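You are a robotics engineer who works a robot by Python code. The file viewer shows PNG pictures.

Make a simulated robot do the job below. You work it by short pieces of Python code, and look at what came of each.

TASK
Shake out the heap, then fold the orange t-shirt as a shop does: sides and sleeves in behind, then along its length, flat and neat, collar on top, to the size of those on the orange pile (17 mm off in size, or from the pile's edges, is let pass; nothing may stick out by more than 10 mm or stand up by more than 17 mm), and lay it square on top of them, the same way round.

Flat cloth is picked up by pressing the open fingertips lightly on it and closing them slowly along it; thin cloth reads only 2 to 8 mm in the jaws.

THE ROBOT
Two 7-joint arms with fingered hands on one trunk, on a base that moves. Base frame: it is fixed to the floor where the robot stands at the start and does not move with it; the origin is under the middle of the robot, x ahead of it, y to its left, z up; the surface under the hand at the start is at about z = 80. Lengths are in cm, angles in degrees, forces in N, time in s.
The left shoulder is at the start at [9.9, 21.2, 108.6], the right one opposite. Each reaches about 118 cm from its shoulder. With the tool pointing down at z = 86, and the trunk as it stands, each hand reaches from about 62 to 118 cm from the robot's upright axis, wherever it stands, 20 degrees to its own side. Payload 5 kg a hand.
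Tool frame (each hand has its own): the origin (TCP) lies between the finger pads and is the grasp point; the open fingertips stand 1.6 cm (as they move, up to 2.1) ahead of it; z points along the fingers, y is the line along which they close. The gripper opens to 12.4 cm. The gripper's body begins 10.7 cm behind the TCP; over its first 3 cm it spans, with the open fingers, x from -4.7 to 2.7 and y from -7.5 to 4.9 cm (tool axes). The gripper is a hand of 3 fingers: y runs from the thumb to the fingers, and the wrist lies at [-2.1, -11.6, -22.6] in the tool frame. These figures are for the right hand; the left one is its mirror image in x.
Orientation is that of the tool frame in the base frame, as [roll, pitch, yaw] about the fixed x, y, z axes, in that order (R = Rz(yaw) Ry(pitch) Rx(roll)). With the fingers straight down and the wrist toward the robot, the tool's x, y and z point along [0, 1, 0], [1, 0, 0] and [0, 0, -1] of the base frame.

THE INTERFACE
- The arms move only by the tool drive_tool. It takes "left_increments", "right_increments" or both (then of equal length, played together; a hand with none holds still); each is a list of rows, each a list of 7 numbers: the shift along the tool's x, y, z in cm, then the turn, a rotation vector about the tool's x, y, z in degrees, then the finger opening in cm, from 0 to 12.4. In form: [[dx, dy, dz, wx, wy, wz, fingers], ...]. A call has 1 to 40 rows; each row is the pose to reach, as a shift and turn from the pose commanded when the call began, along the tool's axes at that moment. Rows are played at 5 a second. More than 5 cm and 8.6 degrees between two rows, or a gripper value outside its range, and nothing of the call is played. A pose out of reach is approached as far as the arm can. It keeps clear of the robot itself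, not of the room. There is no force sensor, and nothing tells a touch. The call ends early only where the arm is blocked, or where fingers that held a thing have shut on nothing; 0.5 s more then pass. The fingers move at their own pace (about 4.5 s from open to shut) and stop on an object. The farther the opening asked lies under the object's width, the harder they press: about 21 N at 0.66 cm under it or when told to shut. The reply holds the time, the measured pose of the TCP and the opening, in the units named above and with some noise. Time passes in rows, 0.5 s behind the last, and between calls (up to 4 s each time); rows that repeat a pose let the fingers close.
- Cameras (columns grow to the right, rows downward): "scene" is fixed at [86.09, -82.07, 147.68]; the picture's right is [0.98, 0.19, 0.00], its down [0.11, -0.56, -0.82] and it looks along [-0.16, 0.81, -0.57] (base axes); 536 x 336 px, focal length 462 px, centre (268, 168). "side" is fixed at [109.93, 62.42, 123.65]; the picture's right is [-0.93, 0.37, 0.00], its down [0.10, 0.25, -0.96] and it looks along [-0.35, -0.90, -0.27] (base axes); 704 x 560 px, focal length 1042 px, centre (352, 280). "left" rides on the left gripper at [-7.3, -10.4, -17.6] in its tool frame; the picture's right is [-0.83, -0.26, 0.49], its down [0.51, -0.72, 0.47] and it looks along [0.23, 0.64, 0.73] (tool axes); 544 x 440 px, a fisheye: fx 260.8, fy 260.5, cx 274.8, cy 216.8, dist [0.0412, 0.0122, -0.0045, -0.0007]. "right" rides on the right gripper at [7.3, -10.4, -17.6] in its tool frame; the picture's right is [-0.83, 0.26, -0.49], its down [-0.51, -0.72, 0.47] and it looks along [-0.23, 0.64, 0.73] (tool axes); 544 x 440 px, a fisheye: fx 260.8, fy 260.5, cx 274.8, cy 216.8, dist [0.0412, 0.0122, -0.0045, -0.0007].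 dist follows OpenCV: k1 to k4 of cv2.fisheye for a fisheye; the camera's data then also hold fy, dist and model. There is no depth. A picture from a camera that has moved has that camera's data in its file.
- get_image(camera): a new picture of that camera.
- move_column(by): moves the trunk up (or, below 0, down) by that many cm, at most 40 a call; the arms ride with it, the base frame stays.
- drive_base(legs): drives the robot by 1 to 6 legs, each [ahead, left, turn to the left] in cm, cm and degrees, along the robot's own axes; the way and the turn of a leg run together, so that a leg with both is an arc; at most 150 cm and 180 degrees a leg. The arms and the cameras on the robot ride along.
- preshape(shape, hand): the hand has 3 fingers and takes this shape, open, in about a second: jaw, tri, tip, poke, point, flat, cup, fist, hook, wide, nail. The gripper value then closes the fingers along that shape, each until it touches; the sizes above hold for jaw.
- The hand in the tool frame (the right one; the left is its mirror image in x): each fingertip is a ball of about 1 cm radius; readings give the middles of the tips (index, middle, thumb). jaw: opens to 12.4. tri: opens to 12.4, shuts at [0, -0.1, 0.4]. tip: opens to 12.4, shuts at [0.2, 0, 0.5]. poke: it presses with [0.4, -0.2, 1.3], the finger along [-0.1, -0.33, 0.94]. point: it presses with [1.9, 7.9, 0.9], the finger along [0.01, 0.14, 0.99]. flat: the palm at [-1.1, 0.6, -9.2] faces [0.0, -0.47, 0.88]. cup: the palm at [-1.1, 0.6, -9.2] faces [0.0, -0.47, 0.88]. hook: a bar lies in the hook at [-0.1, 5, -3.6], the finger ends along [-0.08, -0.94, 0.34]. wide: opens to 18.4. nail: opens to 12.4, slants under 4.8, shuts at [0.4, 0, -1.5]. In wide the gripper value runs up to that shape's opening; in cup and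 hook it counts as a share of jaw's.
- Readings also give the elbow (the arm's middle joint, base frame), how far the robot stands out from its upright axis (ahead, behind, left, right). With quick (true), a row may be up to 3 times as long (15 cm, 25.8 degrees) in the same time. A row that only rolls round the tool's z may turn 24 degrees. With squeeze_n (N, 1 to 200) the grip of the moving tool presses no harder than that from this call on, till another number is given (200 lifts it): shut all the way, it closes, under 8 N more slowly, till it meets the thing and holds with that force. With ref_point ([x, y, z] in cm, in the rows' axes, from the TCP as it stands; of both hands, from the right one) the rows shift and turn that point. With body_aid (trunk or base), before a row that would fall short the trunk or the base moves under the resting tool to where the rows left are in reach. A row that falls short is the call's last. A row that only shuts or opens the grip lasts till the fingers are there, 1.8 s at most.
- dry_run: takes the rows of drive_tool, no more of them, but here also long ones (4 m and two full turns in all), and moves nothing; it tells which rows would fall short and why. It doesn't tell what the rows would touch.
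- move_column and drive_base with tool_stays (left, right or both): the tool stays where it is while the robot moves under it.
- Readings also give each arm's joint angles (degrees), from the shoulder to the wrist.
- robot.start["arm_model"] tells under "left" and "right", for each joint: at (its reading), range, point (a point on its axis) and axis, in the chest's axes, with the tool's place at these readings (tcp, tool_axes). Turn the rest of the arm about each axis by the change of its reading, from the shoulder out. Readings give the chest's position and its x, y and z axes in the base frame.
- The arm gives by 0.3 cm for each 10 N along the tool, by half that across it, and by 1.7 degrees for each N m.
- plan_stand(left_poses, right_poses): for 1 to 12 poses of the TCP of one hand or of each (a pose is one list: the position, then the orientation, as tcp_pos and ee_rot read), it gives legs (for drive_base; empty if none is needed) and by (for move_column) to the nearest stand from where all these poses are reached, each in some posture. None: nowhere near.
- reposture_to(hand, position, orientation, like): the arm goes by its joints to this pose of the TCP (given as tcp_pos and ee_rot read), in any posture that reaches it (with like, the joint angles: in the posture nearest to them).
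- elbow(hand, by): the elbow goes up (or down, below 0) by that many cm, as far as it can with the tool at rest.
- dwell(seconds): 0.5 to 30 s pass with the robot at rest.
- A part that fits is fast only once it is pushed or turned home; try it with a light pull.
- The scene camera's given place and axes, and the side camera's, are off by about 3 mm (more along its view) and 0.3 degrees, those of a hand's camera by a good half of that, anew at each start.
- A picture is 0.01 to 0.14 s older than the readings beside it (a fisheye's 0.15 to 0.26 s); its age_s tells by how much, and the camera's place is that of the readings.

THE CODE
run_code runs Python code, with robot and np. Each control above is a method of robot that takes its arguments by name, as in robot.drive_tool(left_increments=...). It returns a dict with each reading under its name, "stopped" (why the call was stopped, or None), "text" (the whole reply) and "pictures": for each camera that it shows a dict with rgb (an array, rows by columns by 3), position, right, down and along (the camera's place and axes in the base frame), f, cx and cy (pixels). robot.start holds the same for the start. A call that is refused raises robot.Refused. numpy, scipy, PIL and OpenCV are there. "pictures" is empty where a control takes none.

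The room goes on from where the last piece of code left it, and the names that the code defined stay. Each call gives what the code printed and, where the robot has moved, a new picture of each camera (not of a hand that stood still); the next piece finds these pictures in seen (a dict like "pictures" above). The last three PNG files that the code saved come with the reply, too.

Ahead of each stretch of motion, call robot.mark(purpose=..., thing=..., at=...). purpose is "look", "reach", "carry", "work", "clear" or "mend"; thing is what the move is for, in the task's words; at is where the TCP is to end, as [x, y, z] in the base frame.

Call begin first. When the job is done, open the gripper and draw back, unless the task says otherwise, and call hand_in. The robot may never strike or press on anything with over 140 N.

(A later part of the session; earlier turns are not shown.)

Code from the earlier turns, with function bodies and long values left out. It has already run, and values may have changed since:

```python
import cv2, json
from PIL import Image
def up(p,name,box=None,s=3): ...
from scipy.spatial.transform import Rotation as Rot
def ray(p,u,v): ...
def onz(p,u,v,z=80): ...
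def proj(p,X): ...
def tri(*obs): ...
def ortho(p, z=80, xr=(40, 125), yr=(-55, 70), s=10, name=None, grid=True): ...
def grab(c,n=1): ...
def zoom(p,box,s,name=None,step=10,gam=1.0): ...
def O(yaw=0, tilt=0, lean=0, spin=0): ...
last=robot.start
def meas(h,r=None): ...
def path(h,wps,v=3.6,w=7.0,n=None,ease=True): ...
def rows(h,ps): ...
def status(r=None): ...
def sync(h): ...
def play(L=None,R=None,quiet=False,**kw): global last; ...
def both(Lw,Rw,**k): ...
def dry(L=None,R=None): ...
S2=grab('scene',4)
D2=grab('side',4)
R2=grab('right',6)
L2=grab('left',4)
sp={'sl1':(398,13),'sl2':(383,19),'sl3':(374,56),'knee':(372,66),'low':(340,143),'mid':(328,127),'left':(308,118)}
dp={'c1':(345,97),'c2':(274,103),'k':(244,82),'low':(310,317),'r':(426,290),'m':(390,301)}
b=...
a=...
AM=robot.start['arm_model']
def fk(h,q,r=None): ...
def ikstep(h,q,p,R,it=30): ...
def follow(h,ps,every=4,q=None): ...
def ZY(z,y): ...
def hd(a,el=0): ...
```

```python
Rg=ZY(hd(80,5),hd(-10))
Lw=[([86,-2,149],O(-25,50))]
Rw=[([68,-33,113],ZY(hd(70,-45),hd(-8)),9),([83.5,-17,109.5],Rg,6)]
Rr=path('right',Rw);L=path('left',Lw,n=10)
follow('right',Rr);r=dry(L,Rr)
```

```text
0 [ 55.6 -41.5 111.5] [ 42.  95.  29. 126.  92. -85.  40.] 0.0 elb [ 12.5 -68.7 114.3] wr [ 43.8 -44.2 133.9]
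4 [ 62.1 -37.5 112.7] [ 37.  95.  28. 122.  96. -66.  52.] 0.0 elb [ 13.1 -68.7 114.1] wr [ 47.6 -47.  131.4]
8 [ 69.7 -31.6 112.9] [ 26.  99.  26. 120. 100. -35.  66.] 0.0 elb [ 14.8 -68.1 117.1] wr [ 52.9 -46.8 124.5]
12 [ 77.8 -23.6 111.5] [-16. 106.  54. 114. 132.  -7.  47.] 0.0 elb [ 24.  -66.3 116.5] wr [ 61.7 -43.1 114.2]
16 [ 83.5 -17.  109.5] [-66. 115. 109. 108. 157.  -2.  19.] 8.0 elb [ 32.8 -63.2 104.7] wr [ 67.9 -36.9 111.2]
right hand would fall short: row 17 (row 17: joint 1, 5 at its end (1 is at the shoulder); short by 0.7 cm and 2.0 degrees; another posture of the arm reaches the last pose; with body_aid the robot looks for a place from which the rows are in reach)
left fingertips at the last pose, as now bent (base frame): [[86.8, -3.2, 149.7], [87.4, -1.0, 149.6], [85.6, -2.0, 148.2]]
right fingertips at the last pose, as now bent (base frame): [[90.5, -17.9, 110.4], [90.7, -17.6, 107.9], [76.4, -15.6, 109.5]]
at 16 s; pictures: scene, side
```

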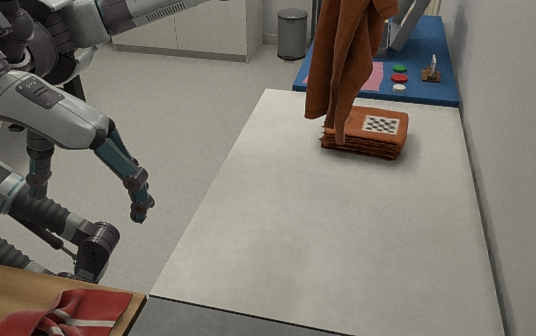

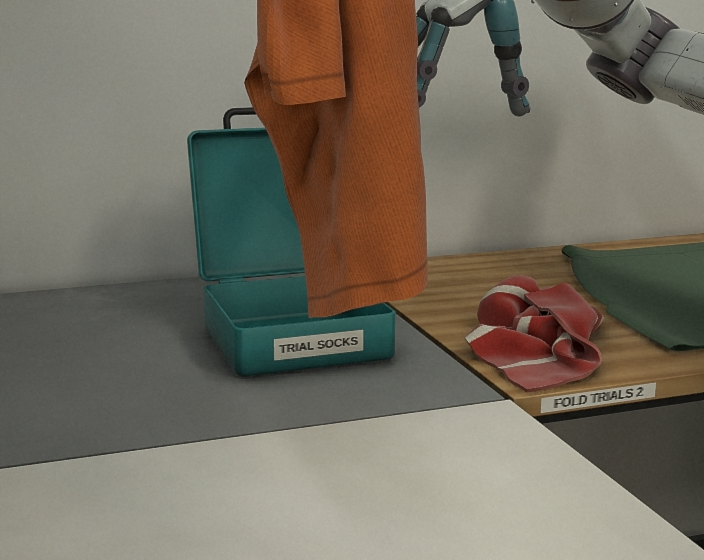

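```python
for H,E in((95,-10),(90,-20),(100,-5)):
    Rg=ZY(hd(H,E),hd(H-90))
    Rw=[([69,-33,113],ZY(hd(H,-55),hd(H-90)),9),([85.5,-17,111],Rg,6),([85.6,-4.5,110],Rg,6)]
    Rr=path('right',Rw)
    print(H,E);follow('right',Rr,every=5);r=dry(L,Rr)
```

```text
95 -10
0 [ 55.7 -41.4 111.5] [ 41.  95.  29. 126.  93. -84.  39.] 0.0 elb [ 12.5 -68.7 114.7] wr [ 44.1 -44.2 133.9]
5 [ 67.1 -34.4 113. ] [ 21. 107.  32. 110. 120. -54.  33.] 0.0 elb [ 17.  -66.3 123.1] wr [ 56.6 -48.4 131.4]
10 [ 81.2 -24.3 112. ] [-15. 117.  52.  95. 159. -33.  13.] 0.0 elb [ 30.3 -62.4 122.2] wr [ 71.4 -46.1 120.8]
15 [ 85.6 -10.6 110.4] [-45. 124.  83.  95. 163. -20.  14.] 0.0 elb [ 39.3 -58.9 112.4] wr [ 76.  -34.1 112.3]
18 [ 85.6  -4.5 110. ] [-44. 128.  81.  97. 162. -14.  16.] 0.0 elb [ 42.1 -56.4 113.4] wr [ 76.  -28.  111.8]
every row is in reach
left fingertips at the last pose, as now bent (base frame): [[86.8, -3.2, 149.7], [87.4, -1.0, 149.6], [85.6, -2.0, 148.2]]
right fingertips at the last pose, as now bent (base frame): [[92.6, -3.3, 110.8], [92.7, -3.7, 108.3], [78.4, -4.9, 110.0]]
90 -20
0 [ 55.7 -41.4 111.5] [ 41.  95.  29. 126.  93. -84.  40.] 0.0 elb [ 12.5 -68.7 114.7] wr [ 44.1 -44.1 133.9]
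5 [ 67.2 -34.4 113. ] [ 23. 107.  31. 112. 115. -53.  40.] 0.0 elb [ 16.5 -66.5 122.8] wr [ 55.6 -47.6 131.4]
10 [ 81.2 -24.2 112. ] [ -9. 118.  48.  99. 146. -30.  26.] 0.0 elb [ 29.2 -62.1 124.3] wr [ 69.6 -44.1 122.9]
15 [ 85.6 -10.6 110.4] [-26. 126.  61.  99. 160. -14.  21.] 0.0 elb [ 38.1 -57.8 121.4] wr [ 74.  -32.5 116.1]
18 [ 85.6  -4.5 110. ] [-25. 132.  59. 100. 160.  -8.  23.] 0.0 elb [ 40.8 -54.8 123.3] wr [ 74.  -26.4 115.7]
every row is in reach
left fingertips at the last pose, as now bent (base frame): [[86.8, -3.2, 149.7], [87.4, -1.0, 149.6], [85.6, -2.0, 148.2]]
right fingertips at the last pose, as now bent (base frame): [[92.7, -3.8, 110.7], [92.8, -4.6, 108.3], [78.4, -4.3, 109.9]]
100 -5
0 [ 55.7 -41.4 111.5] [ 41.  95.  29. 126.  93. -84.  39.] 0.0 elb [ 12.5 -68.7 114.8] wr [ 44.1 -44.2 133.9]
5 [ 66.8 -34.6 112.9] [ 20. 108.  33. 109. 123. -55.  27.] 0.0 elb [ 17.3 -66.2 123.3] wr [ 57.3 -49.  131.7]
10 [ 79.6 -25.7 112.2] [-13. 117.  51.  93. 163. -40.   7.] 0.0 elb [ 29.9 -62.5 122.5] wr [ 71.8 -48.  121.5]
15 [ 85.5 -13.9 110.7] [-57. 123.  97.  90. 163. -31.  12.] 0.0 elb [ 39.2 -59.2 107.4] wr [ 78.1 -38.2 110.6]
19 [ 85.6  -4.5 110. ] [-55. 129.  94.  93. 161. -22.  15.] 0.0 elb [ 43.1 -55.9 107.8] wr [ 78.1 -28.8 109.8]
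every row is in reach
left fingertips at the last pose, as now bent (base frame): [[86.8, -3.2, 149.7], [87.4, -1.0, 149.6], [85.6, -2.0, 148.2]]
right fingertips at the last pose, as now bent (base frame): [[92.5, -2.8, 110.8], [92.6, -2.9, 108.3], [78.5, -5.5, 110.0]]
at 16 s; pictures: scene, side
```

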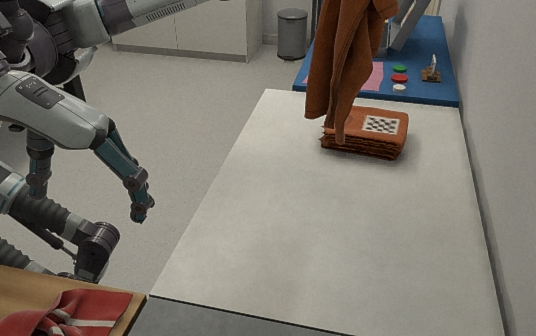

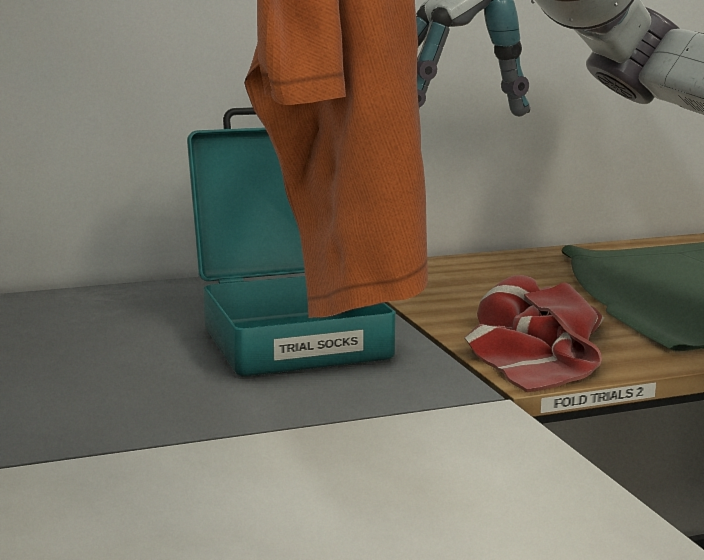

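```python
H,E=92,-12
Rg=ZY(hd(H,E),hd(H-90))
Rr=path('right',[([69,-33,113],ZY(hd(H,-55),hd(H-90)),9),([85.8,-15,110.5],Rg,6)])
robot.mark(purpose='reach',thing='hem corner of the hanging orange t-shirt',at=[85.8,-4.5,110])
play(L,Rr)
S3=grab('scene',3);D3=grab('side',3);R3=grab('right',5)
zoom(R3,(130,100,400,380),4,'a.png',gam=.7)
```

```text
TEXT ["left joints allow a turn about the tool's z of: [120.0, -150.0]", "right joints allow a turn about the tool's z of: [130.0, -20.0]"]
left [ 86.  -2. 149.] [129.8, -0.1, 65.1] gap 0.67 err [-0. -0.  0.] 0.2 J [143.6, 26.0, -54.5, 86.2, 51.6, -62.4, 37.6] elb [51.49, 39.51, 123.79]
right [ 85.8 -15.  110.5] [179.5, -77.9, 92.6] gap 6.02 err [ 0. -0. -0.] 0.2 J [-40.0, 121.0, 76.4, 95.1, 165.2, -20.6, 12.2] elb [36.9, -60.37, 114.39]
t 19.8 stopped None
at 21 s; pictures: scene, right, left, side, a.png
```

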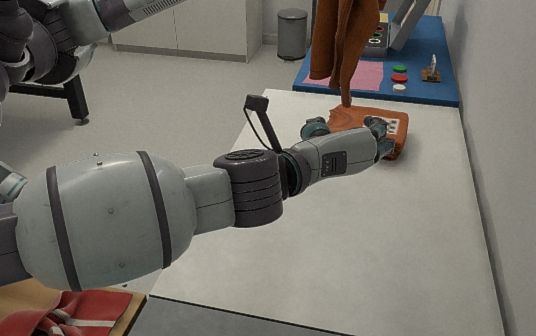

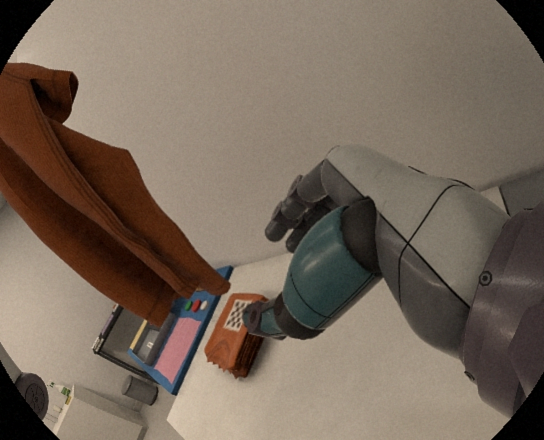

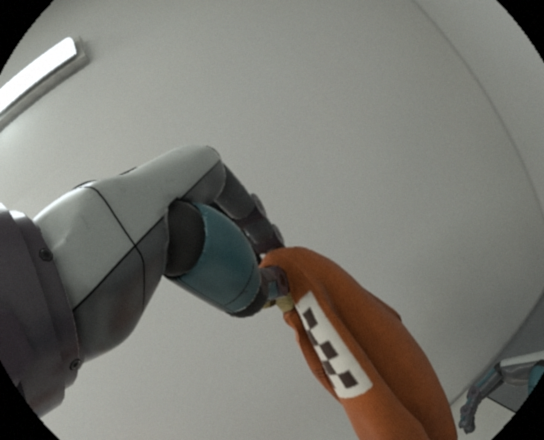

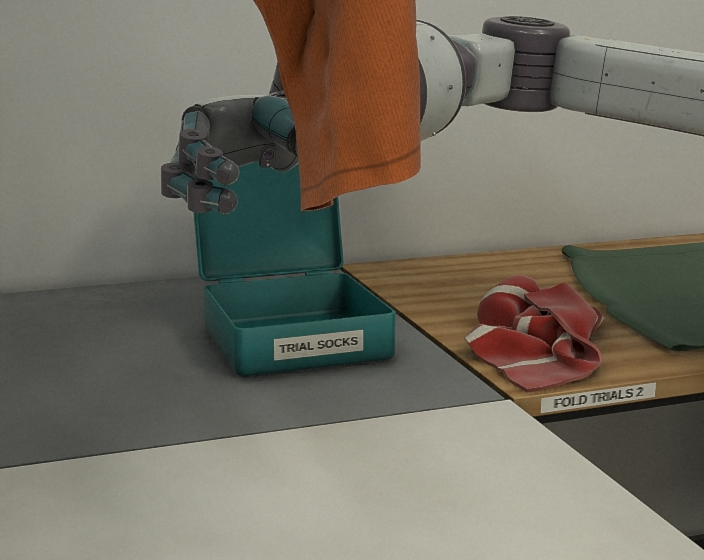

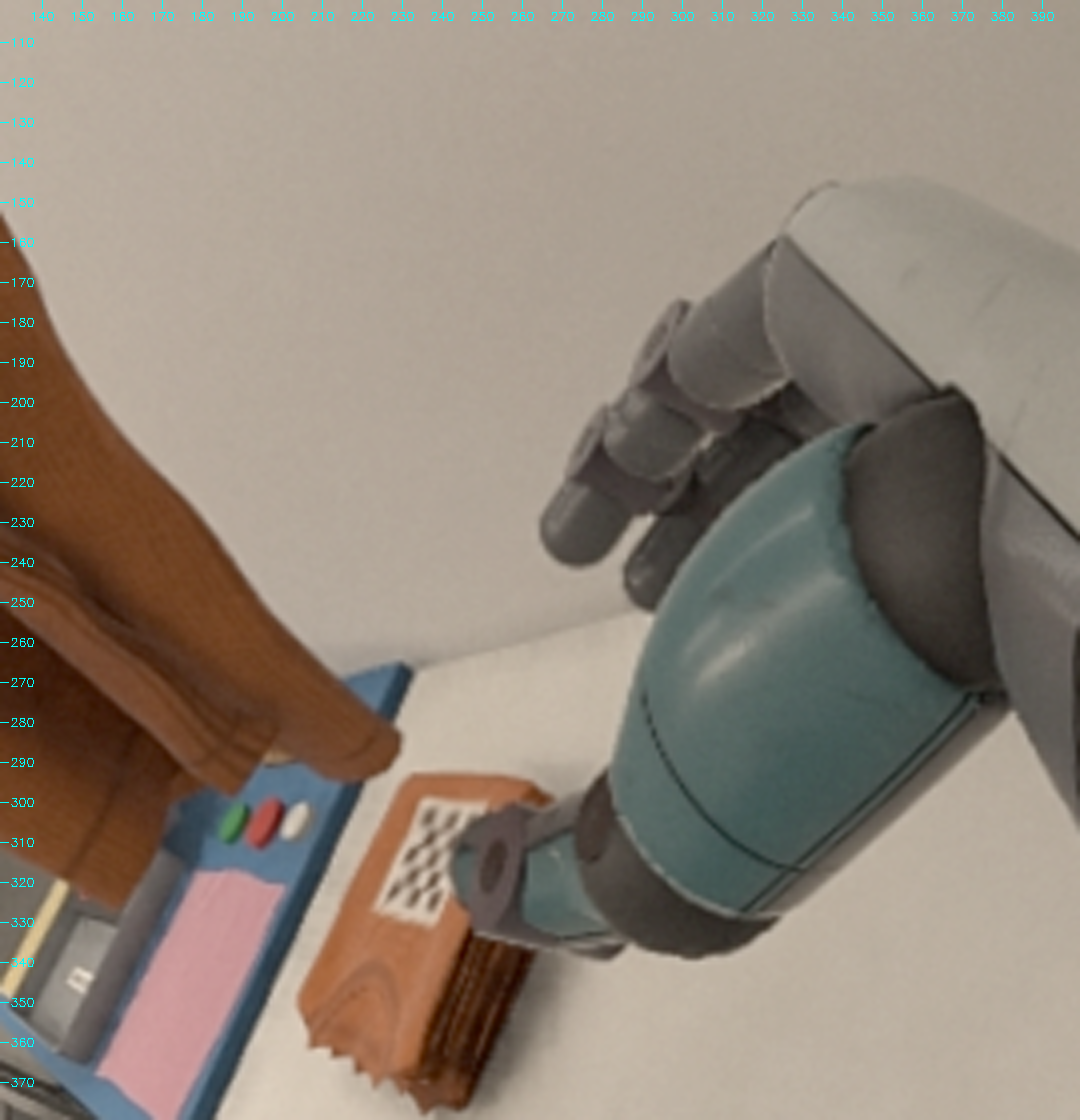

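```python
R3=grab('right',12);D3=grab('side',6);S3=grab('scene',6)
im=R3['rgb'][50:340,0:250].astype(float)
im=cv2.resize(im,None,fx=4.5,fy=4.5,interpolation=cv2.INTER_CUBIC)
im=np.clip(im+1.2*(im-cv2.GaussianBlur(im,(0,0),8)),0,255)
im=np.clip(255*(im/150)**.8,0,255).astype(np.uint8)
Image.fromarray(im).rotate(-35,expand=True).save('a.png')
a=zoom(S3,(290,0,400,120),7,gam=.6);b=zoom(D3,(240,0,440,210),4,gam=.8)
Image.fromarray(np.hstack([a,b])).save('b.png')
print(tri((R3,225,289),(S3,346,107),(D3,310,210)))
```

```text
(array([ 86.,  -5., 109.]), [0.37, 0.34, 0.37])
at 21 s; pictures: a.png, b.png
```

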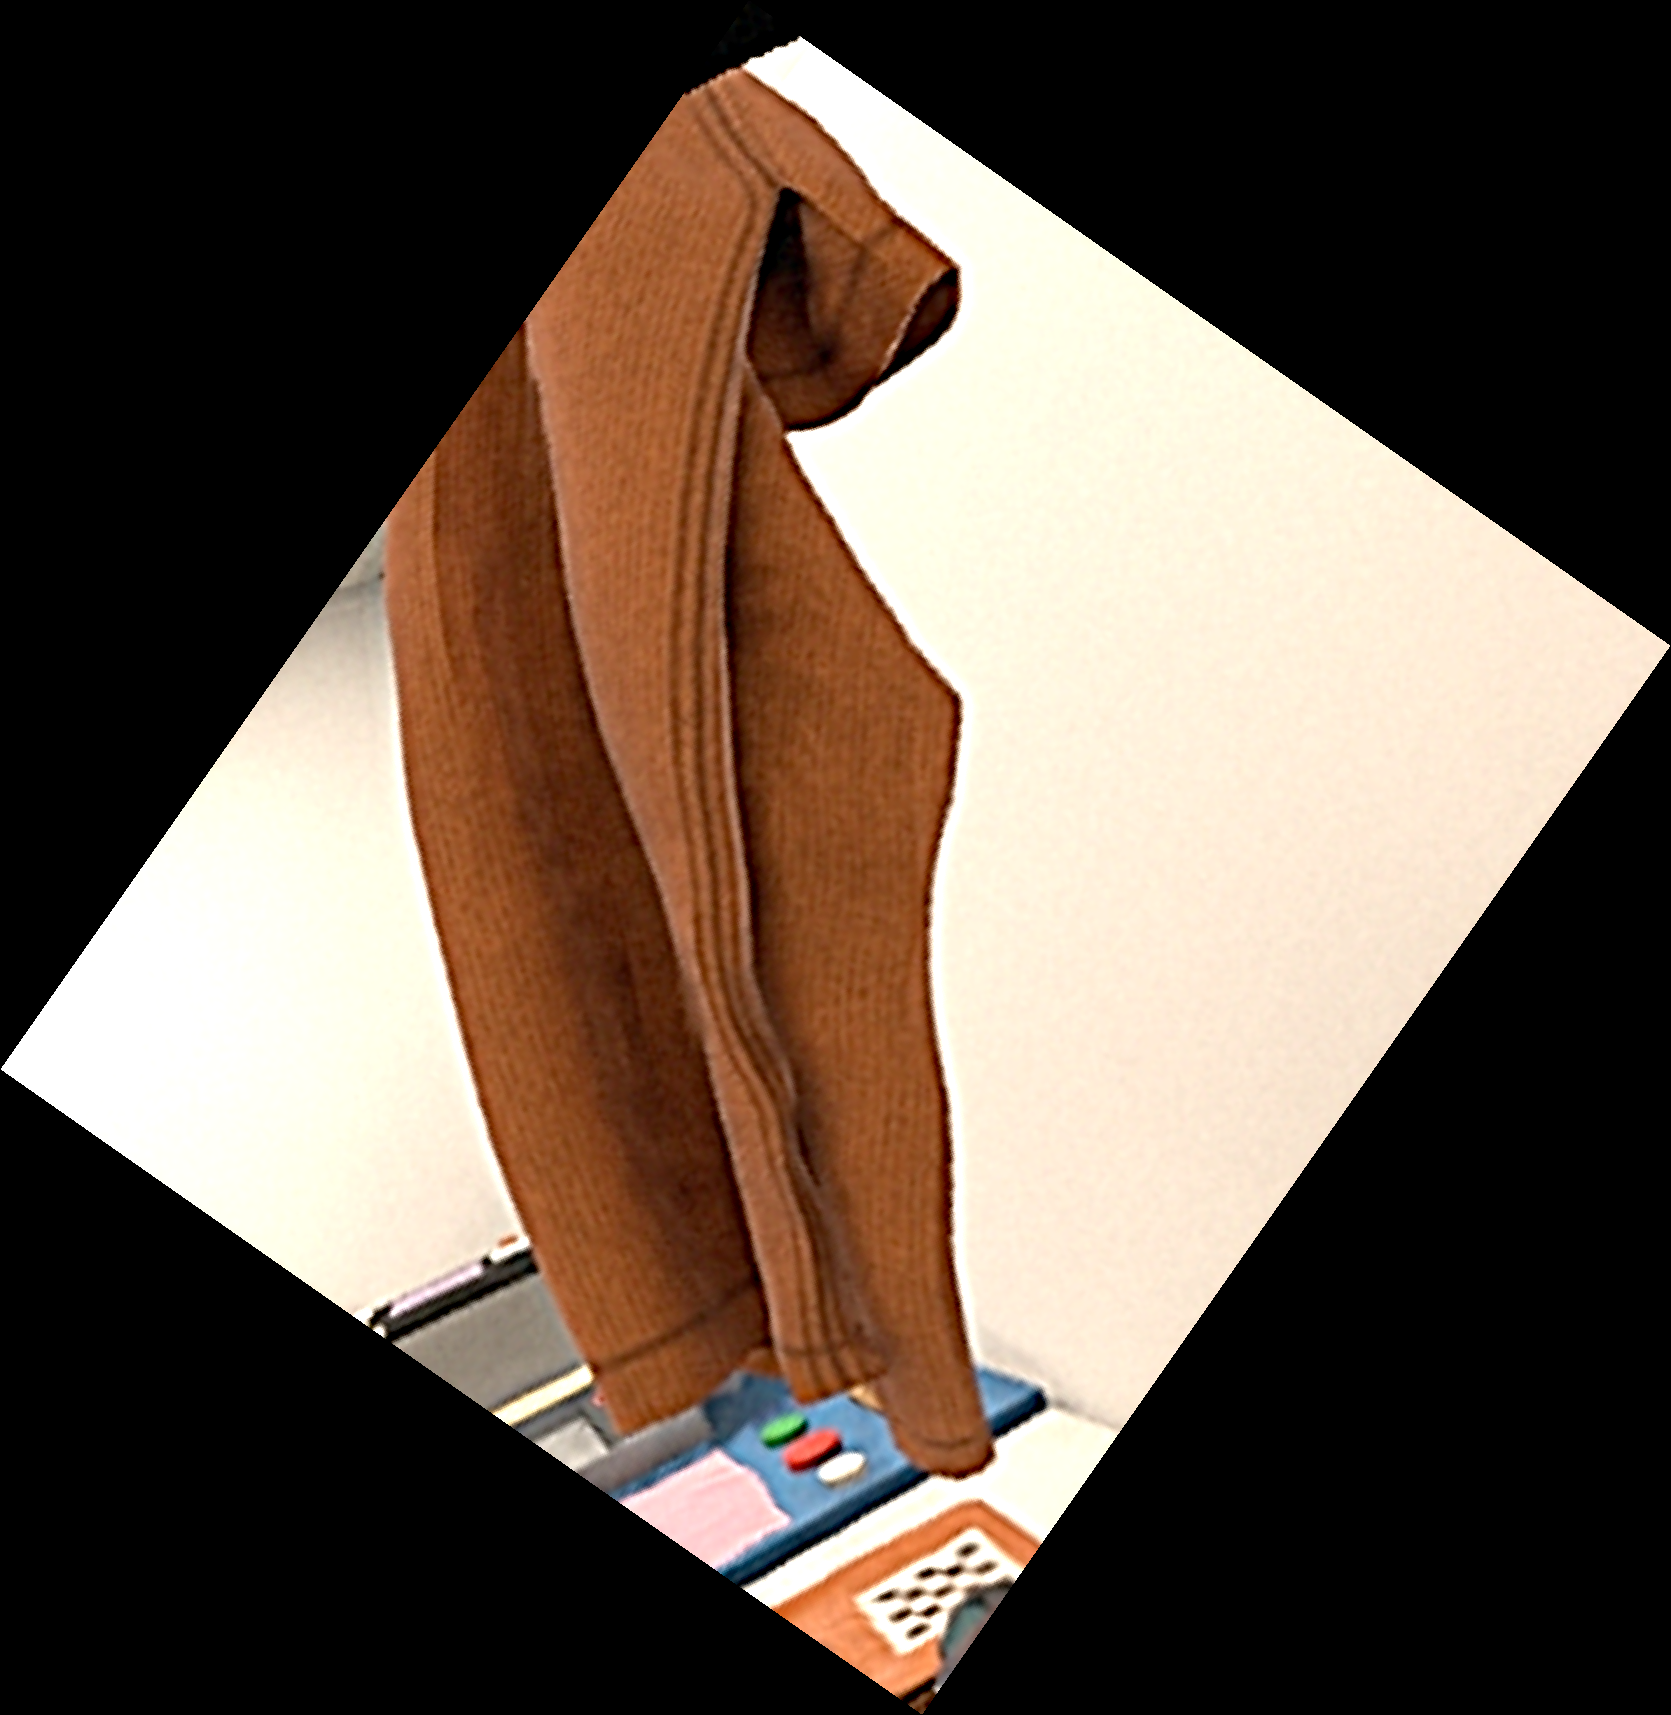

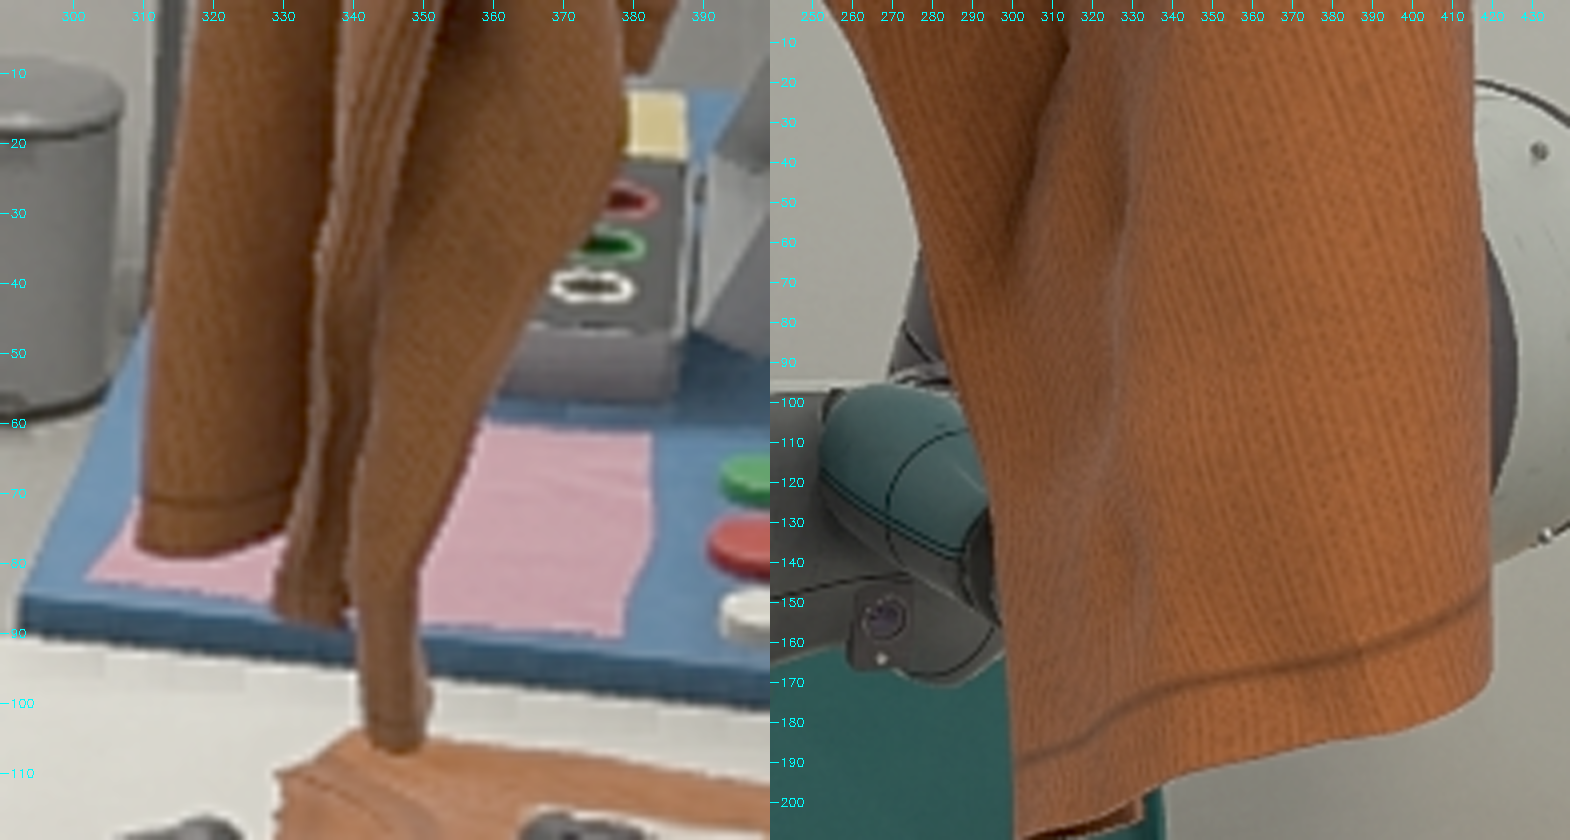

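```python
for tgt in (([84,3,148],O(55,50)),([82,5,147],O(55,40)),([80,6,146],O(60,35))):
    L=path('left',[tgt],w=6)
    follow('left',L,every=8);dry(L=L)
```

```text
0 [ 86.   -1.9 149. ] [144.  26. -55.  86.  51. -63.  38.] 0.0 elb [ 51.5  39.4 124. ] wr [ 64.2  10.  154.6]
8 [ 84.9   0.7 148.5] [153.  17. -69.  84.  26. -98.  61.] 0.0 elb [ 50.9  31.8 131.1] wr [ 60.7  -4.8 154.1]
16 [ 84.   3. 148.] [ 170.    2. -101.   62.   40. -115.   77.] 0.5 elb [ 45.   19.7 141.3] wr [ 68.2 -16.  153.4]
every row is in reach
left fingertips at the last pose, as now bent (base frame): [[85.2, 3.5, 148.7], [83.2, 4.6, 148.6], [83.8, 2.5, 147.3]]
0 [ 85.9  -1.9 149. ] [144.  26. -55.  86.  51. -63.  38.] 0.0 elb [ 51.5  39.4 124. ] wr [ 64.2  10.1 154.6]
8 [ 83.9   1.7 147.9] [ 154.   18.  -67.   84.   31. -100.   62.] 0.0 elb [ 50.5  32.5 131.5] wr [ 60.2  -3.3 155.8]
16 [ 82.   5. 147.] [ 170.    5. -100.   64.   50. -115.   79.] 3.6 elb [ 44.9  22.1 141.3] wr [ 68.5 -12.9 154.7]
every row is in reach
left fingertips at the last pose, as now bent (base frame): [[83.3, 5.6, 147.4], [81.2, 6.7, 147.4], [81.7, 4.4, 146.4]]
0 [ 85.9  -1.9 149. ] [144.  26. -55.  86.  51. -63.  39.] 0.0 elb [ 51.5  39.4 124. ] wr [ 64.2  10.1 154.7]
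8 [ 83.    2.  147.5] [ 154.   18.  -66.   85.   33. -102.   62.] 0.0 elb [ 50.4  33.  131.5] wr [ 59.6  -2.7 156.2]
16 [ 80.1   5.9 146. ] [ 170.    6. -104.   64.   60. -115.   83.] 8.1 elb [ 45.1  22.3 141.1] wr [ 70.2 -12.2 152.8]
17 [ 80.   6. 146.] [ 170.    5. -105.   63.   61. -115.   84.] 8.8 elb [ 45.1  22.  141.1] wr [ 70.8 -12.4 152.3]
every row is in reach
left fingertips at the last pose, as now bent (base frame): [[81.2, 6.8, 146.3], [79.1, 7.6, 146.3], [79.7, 5.4, 145.4]]
at 21 s; pictures: scene, side
```

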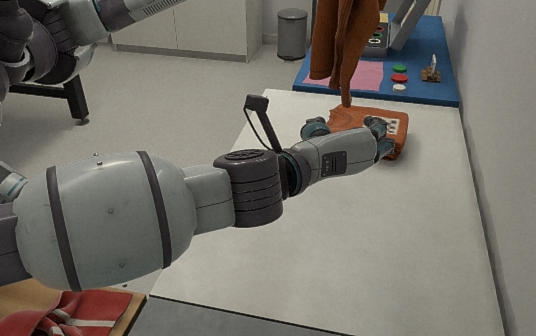

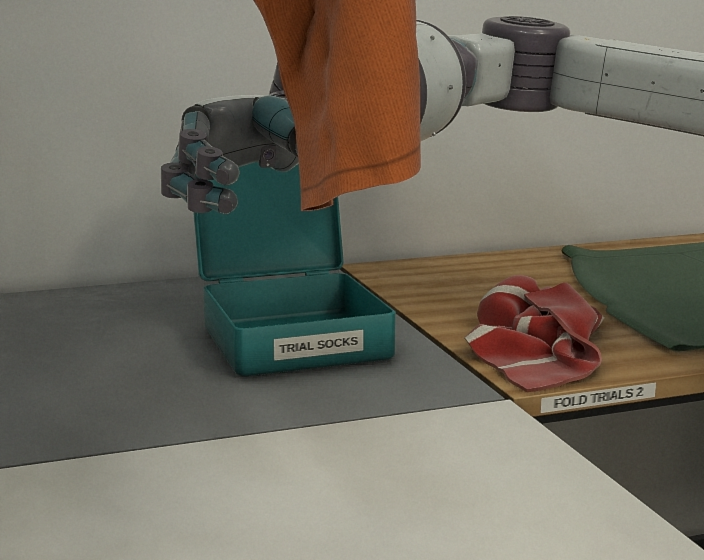

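```python
robot.mark(purpose='work',thing='turn the hanging t-shirt so that its other hem corner faces the right hand',at=[85,3,147])
L=path('left',[([85,3,147],O(55,50))],w=5)
play(L=L)
def sharp(p,box,s,rot=0,name=None,top=150):
    im=p['rgb'][box[1]:box[3],box[0]:box[2]].astype(float)
    im=cv2.resize(im,None,fx=s,fy=s,interpolation=cv2.INTER_CUBIC)
    im=np.clip(im+1.2*(im-cv2.GaussianBlur(im,(0,0),1.8*s)),0,255)
    im=np.clip(255*(im/top)**.8,0,255).astype(np.uint8)
    for u in range((box[0]//20+1)*20,box[2],20):
        c=int((u-box[0]+.5)*s); cv2.line(im,(c,0),(c,8),(0,0,255),1); cv2.putText(im,str(u),(c-12,20),0,.45,(0,0,255),1)
    for v in range((box[1]//20+1)*20,box[3],20):
        c=int((v-box[1]+.5)*s); cv2.line(im,(0,c),(8,c),(0,0,255),1); cv2.putText(im,str(v),(10,c+4),0,.45,(0,0,255),1)
    if name: Image.fromarray(im).save(name)
    return im
R4=grab('right',12);D4=grab('side',5);S4=grab('scene',5)
sharp(R4,(0,60,280,380),4,name='a.png')
a=zoom(S4,(290,0,410,130),6,gam=.6);b=zoom(D4,(200,0,460,260),3,gam=.8)
Image.fromarray(np.hstack([a,b])).save('b.png')
```

```text
TEXT ["left joints allow a turn about the tool's z of: [140.0, 0.0]"]
left [ 85.   3. 147.] [129.7, -0.1, 144.9] gap 0.65 err [-0.  -0.1  0. ] 0.3 J [169.2, 2.2, -101.4, 62.0, 39.5, -115.1, 77.4] elb [45.5, 19.51, 140.69]
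right [ 85.8 -15.  110.5] [179.0, -77.9, 93.1] gap 6.02 err [-0. -0. -0.] 0.3 J [-40.0, 120.9, 76.5, 95.2, 165.2, -20.5, 12.2] elb [36.9, -60.37, 114.39]
t 25.3 stopped None
at 26 s; pictures: scene, left, side, a.png, b.png
```

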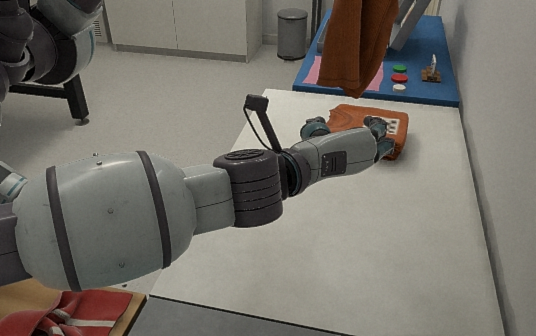

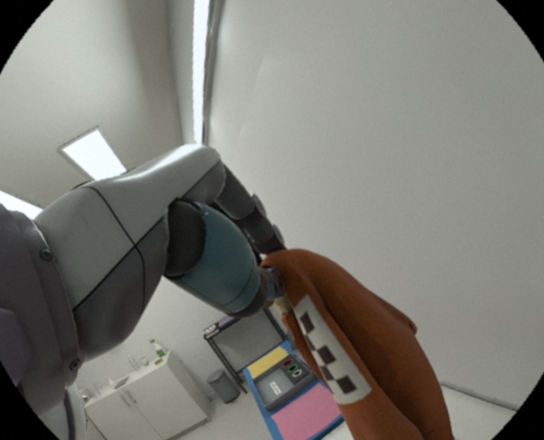

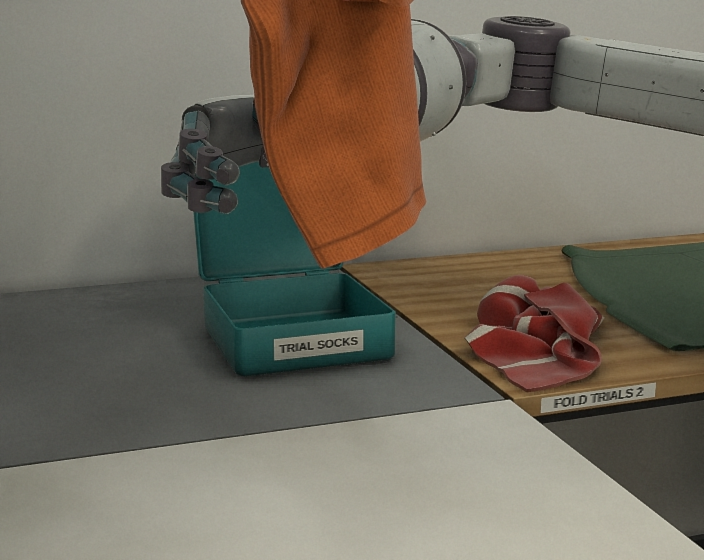

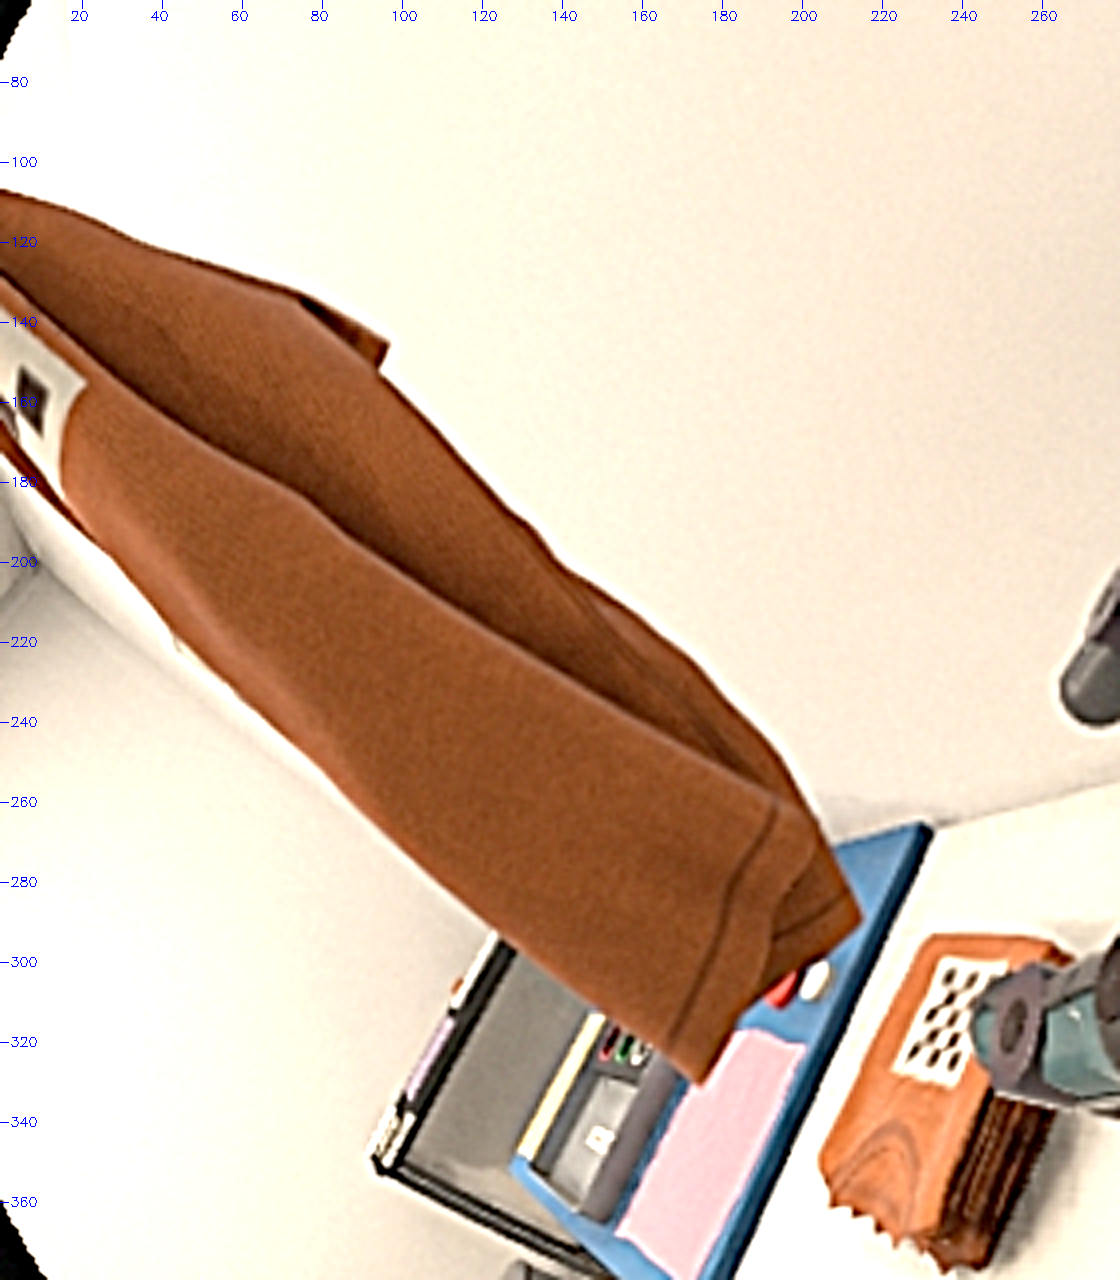

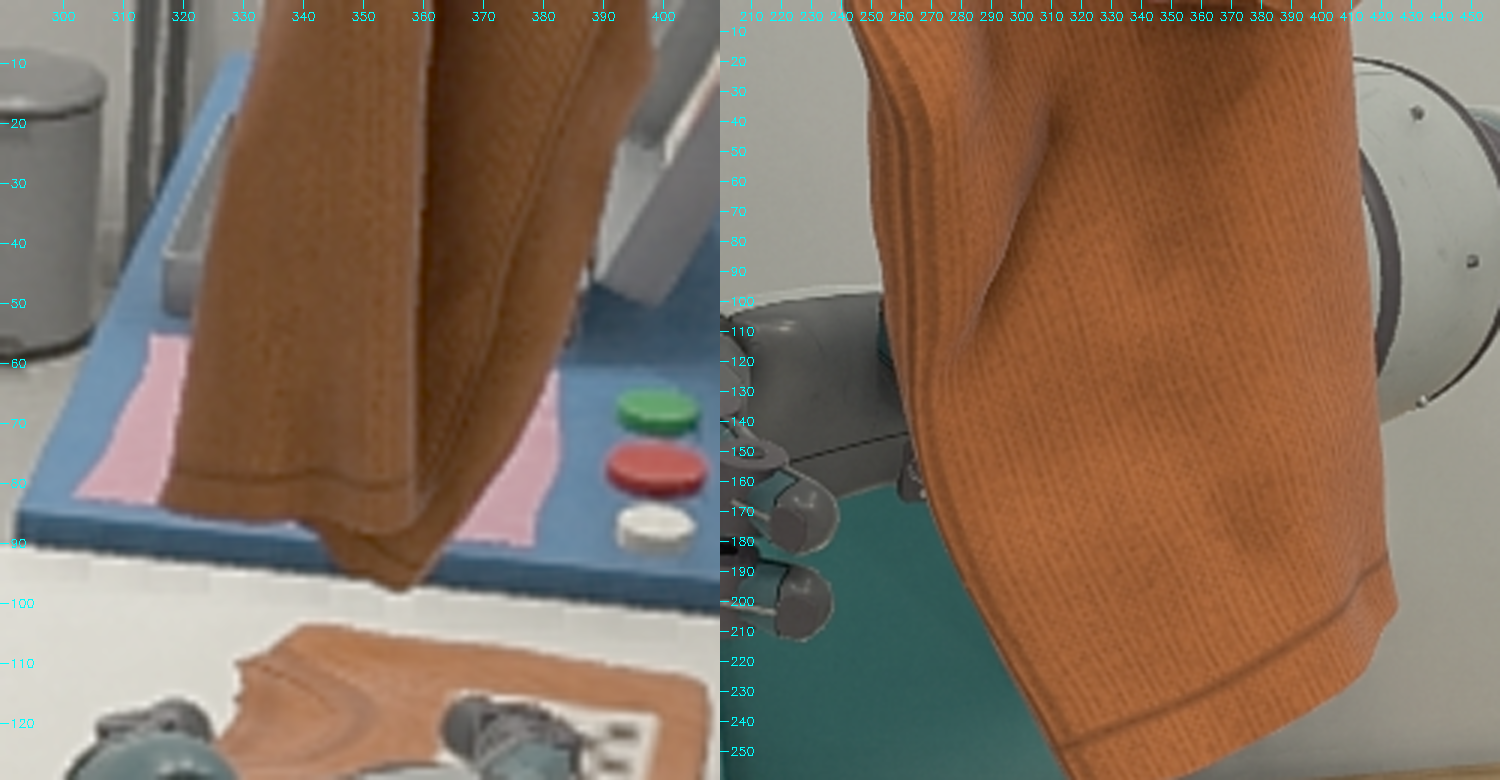

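```python
robot.mark(purpose='work',thing='bring the hem corner of the t-shirt before the right hand',at=[85.8,-3,149.5])
L=path('left',[([85.8,-3,149.5],O(-22,50))],w=5)
play(L=L)
R4=grab('right',4);D4=grab('side',2);S4=grab('scene',2)
sharp(R4,(100,170,330,350),4,name='a.png')
a=zoom(S4,(290,0,410,140),6,gam=.6);b=zoom(D4,(200,0,460,280),3,gam=.8)
Image.fromarray(np.hstack([a,b])).save('b.png')
```

```text
TEXT ["left joints allow a turn about the tool's z of: [120.0, -140.0]"]
left [ 85.8  -3.  149.4] [129.9, -0.2, 67.9] gap 0.65 err [-0.  -0.  -0.1] 0.2 J [147.5, 26.0, -60.0, 86.1, 50.6, -62.6, 42.8] elb [50.6, 39.41, 126.4]
right [ 85.8 -15.  110.5] [179.5, -77.9, 92.6] gap 6.02 err [ 0. -0. -0.] 0.2 J [-40.0, 120.9, 76.5, 95.2, 165.2, -20.5, 12.2] elb [36.9, -60.37, 114.39]
t 30.5 stopped None
at 31 s; pictures: scene, left, side, a.png, b.png
```

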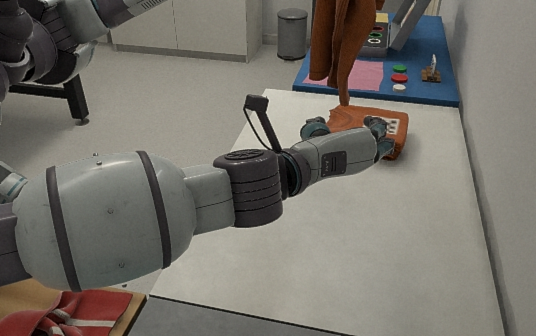

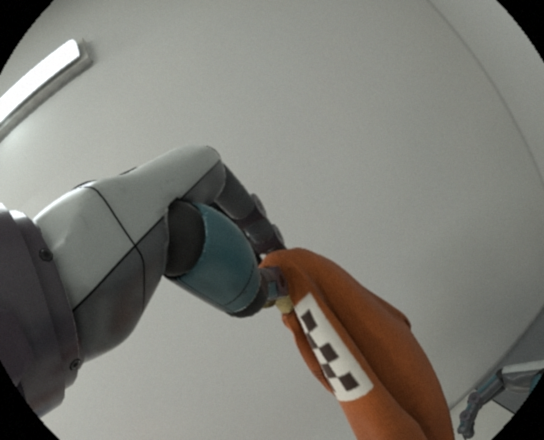

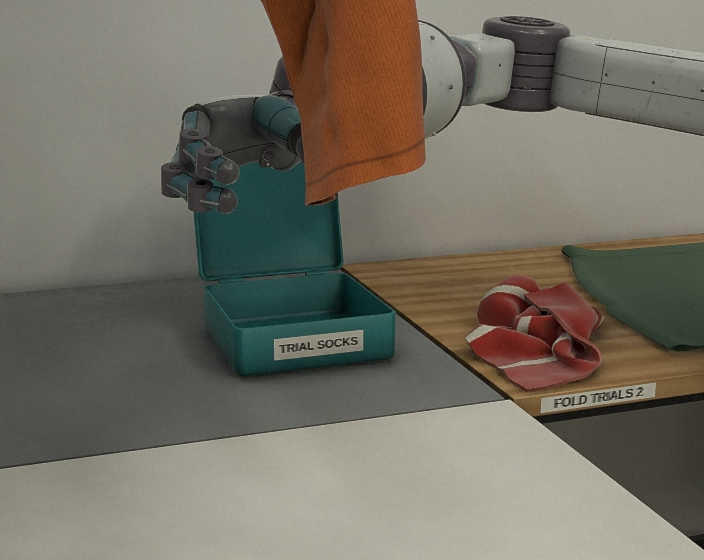

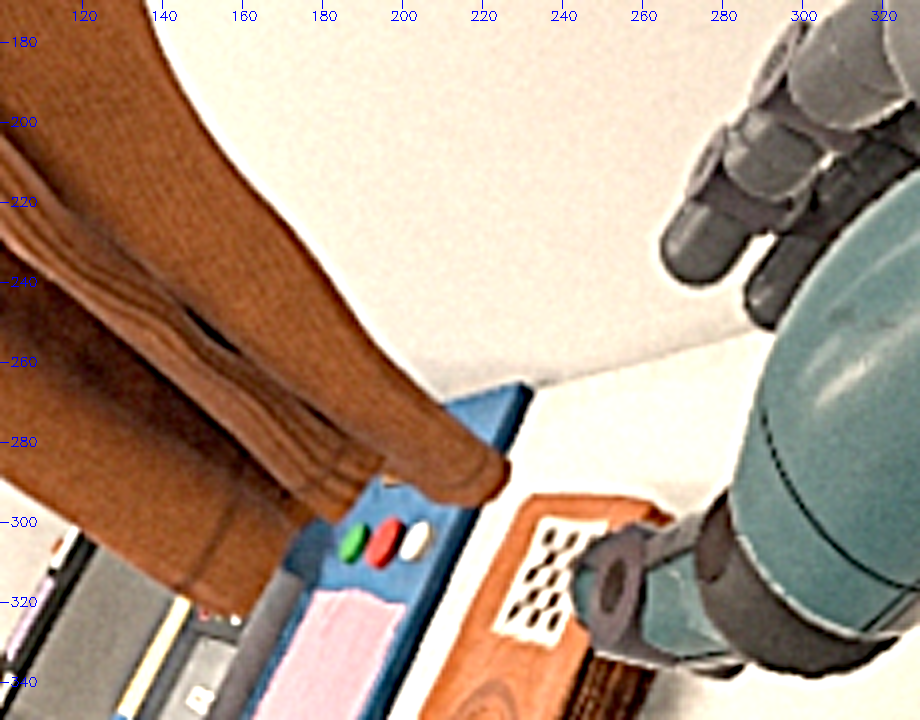

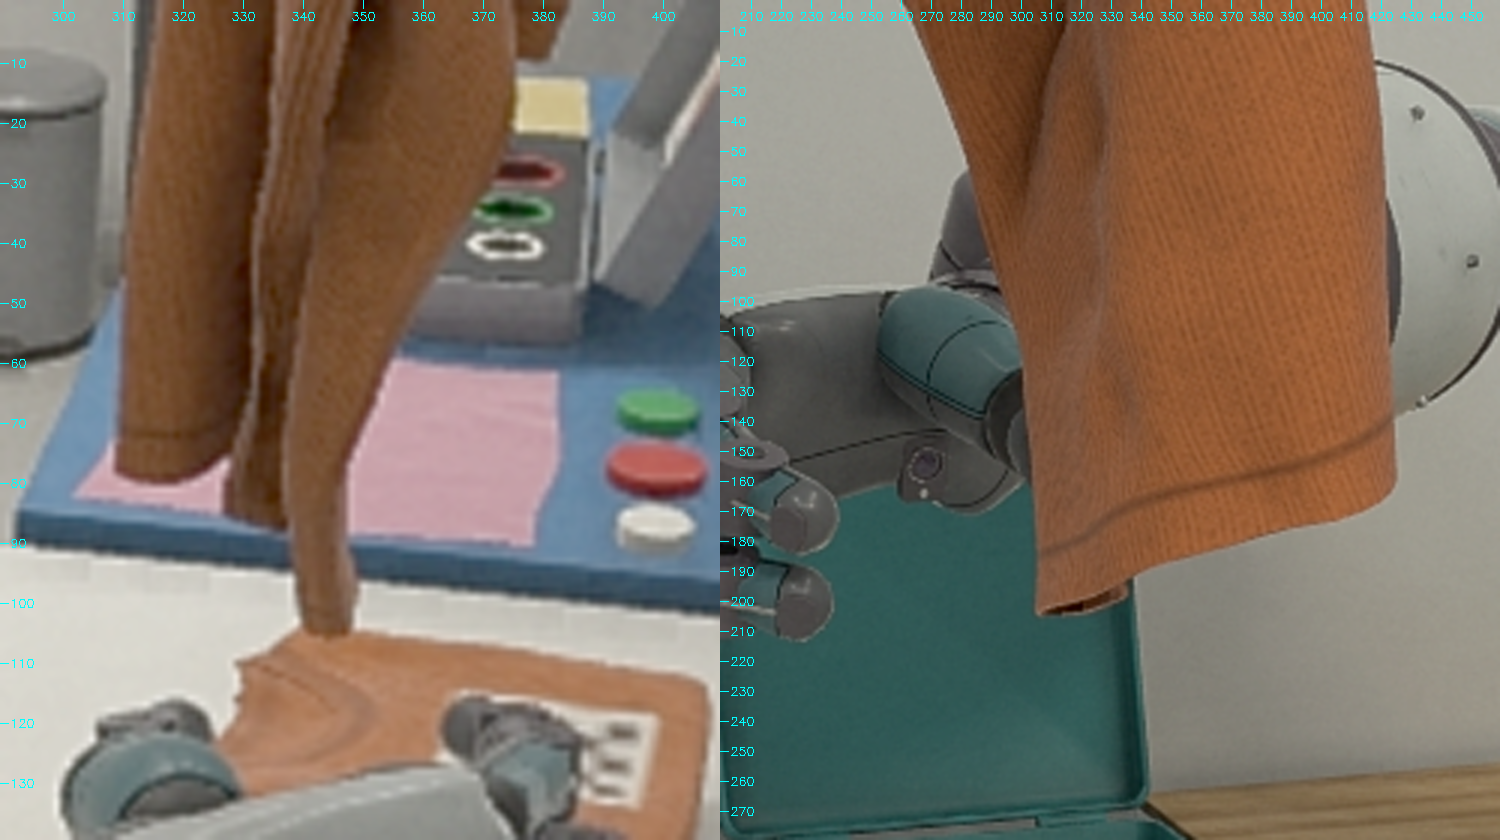

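```python
R4=grab('right',3);D4=grab('side',1);S4=grab('scene',1)
a=sharp(R4,(160,250,250,330),8);b=zoom(S4,(310,50,370,130),8,gam=.6);c=zoom(D4,(290,160,350,224),10)
Image.fromarray(np.hstack([a,b,c])).save('a.png')
print(tri((R4,223,291),(S4,343,105),(D4,314,204)))
print(tri((R4,223,291),(D4,314,204)),tri((R4,223,291),(S4,343,105)))
print(tri((R4,181,300),(S4,328,86)),tri((R4,196,288),(S4,336,87)))
p,q=meas('right');tips=p+q.apply(np.array(last['right_fingertips']));print(tips,proj(D4,tips),proj(S4,tips),proj(R4,tips))
```

```text
(array([ 85.5,  -5.4, 109.4]), [0.29, 0.36, 0.46])
(array([ 86. ,  -4.6, 109.3]), [0.24, 0.24]) (array([ 85.2,  -6.2, 109.9]), [0.15, 0.15])
(array([ 82.1,  -6.2, 113.5]), [0.33, 0.33]) (array([ 83.7,  -6.5, 113.1]), [0.09, 0.09])
[[ 89.6 -14.1 111.2]
 [ 89.8 -14.7 108.9]
 [ 81.7 -14.8 110.4]] [[230.  160.5]
 [226.4 189.2]
 [324.3 163.1]] [[368.3 121.2]
 [367.8 135.2]
 [319.2 122.9]] [[275.4 232.5]
 [297.  243. ]
 [258.7 315.2]]
at 31 s; pictures: a.png
```

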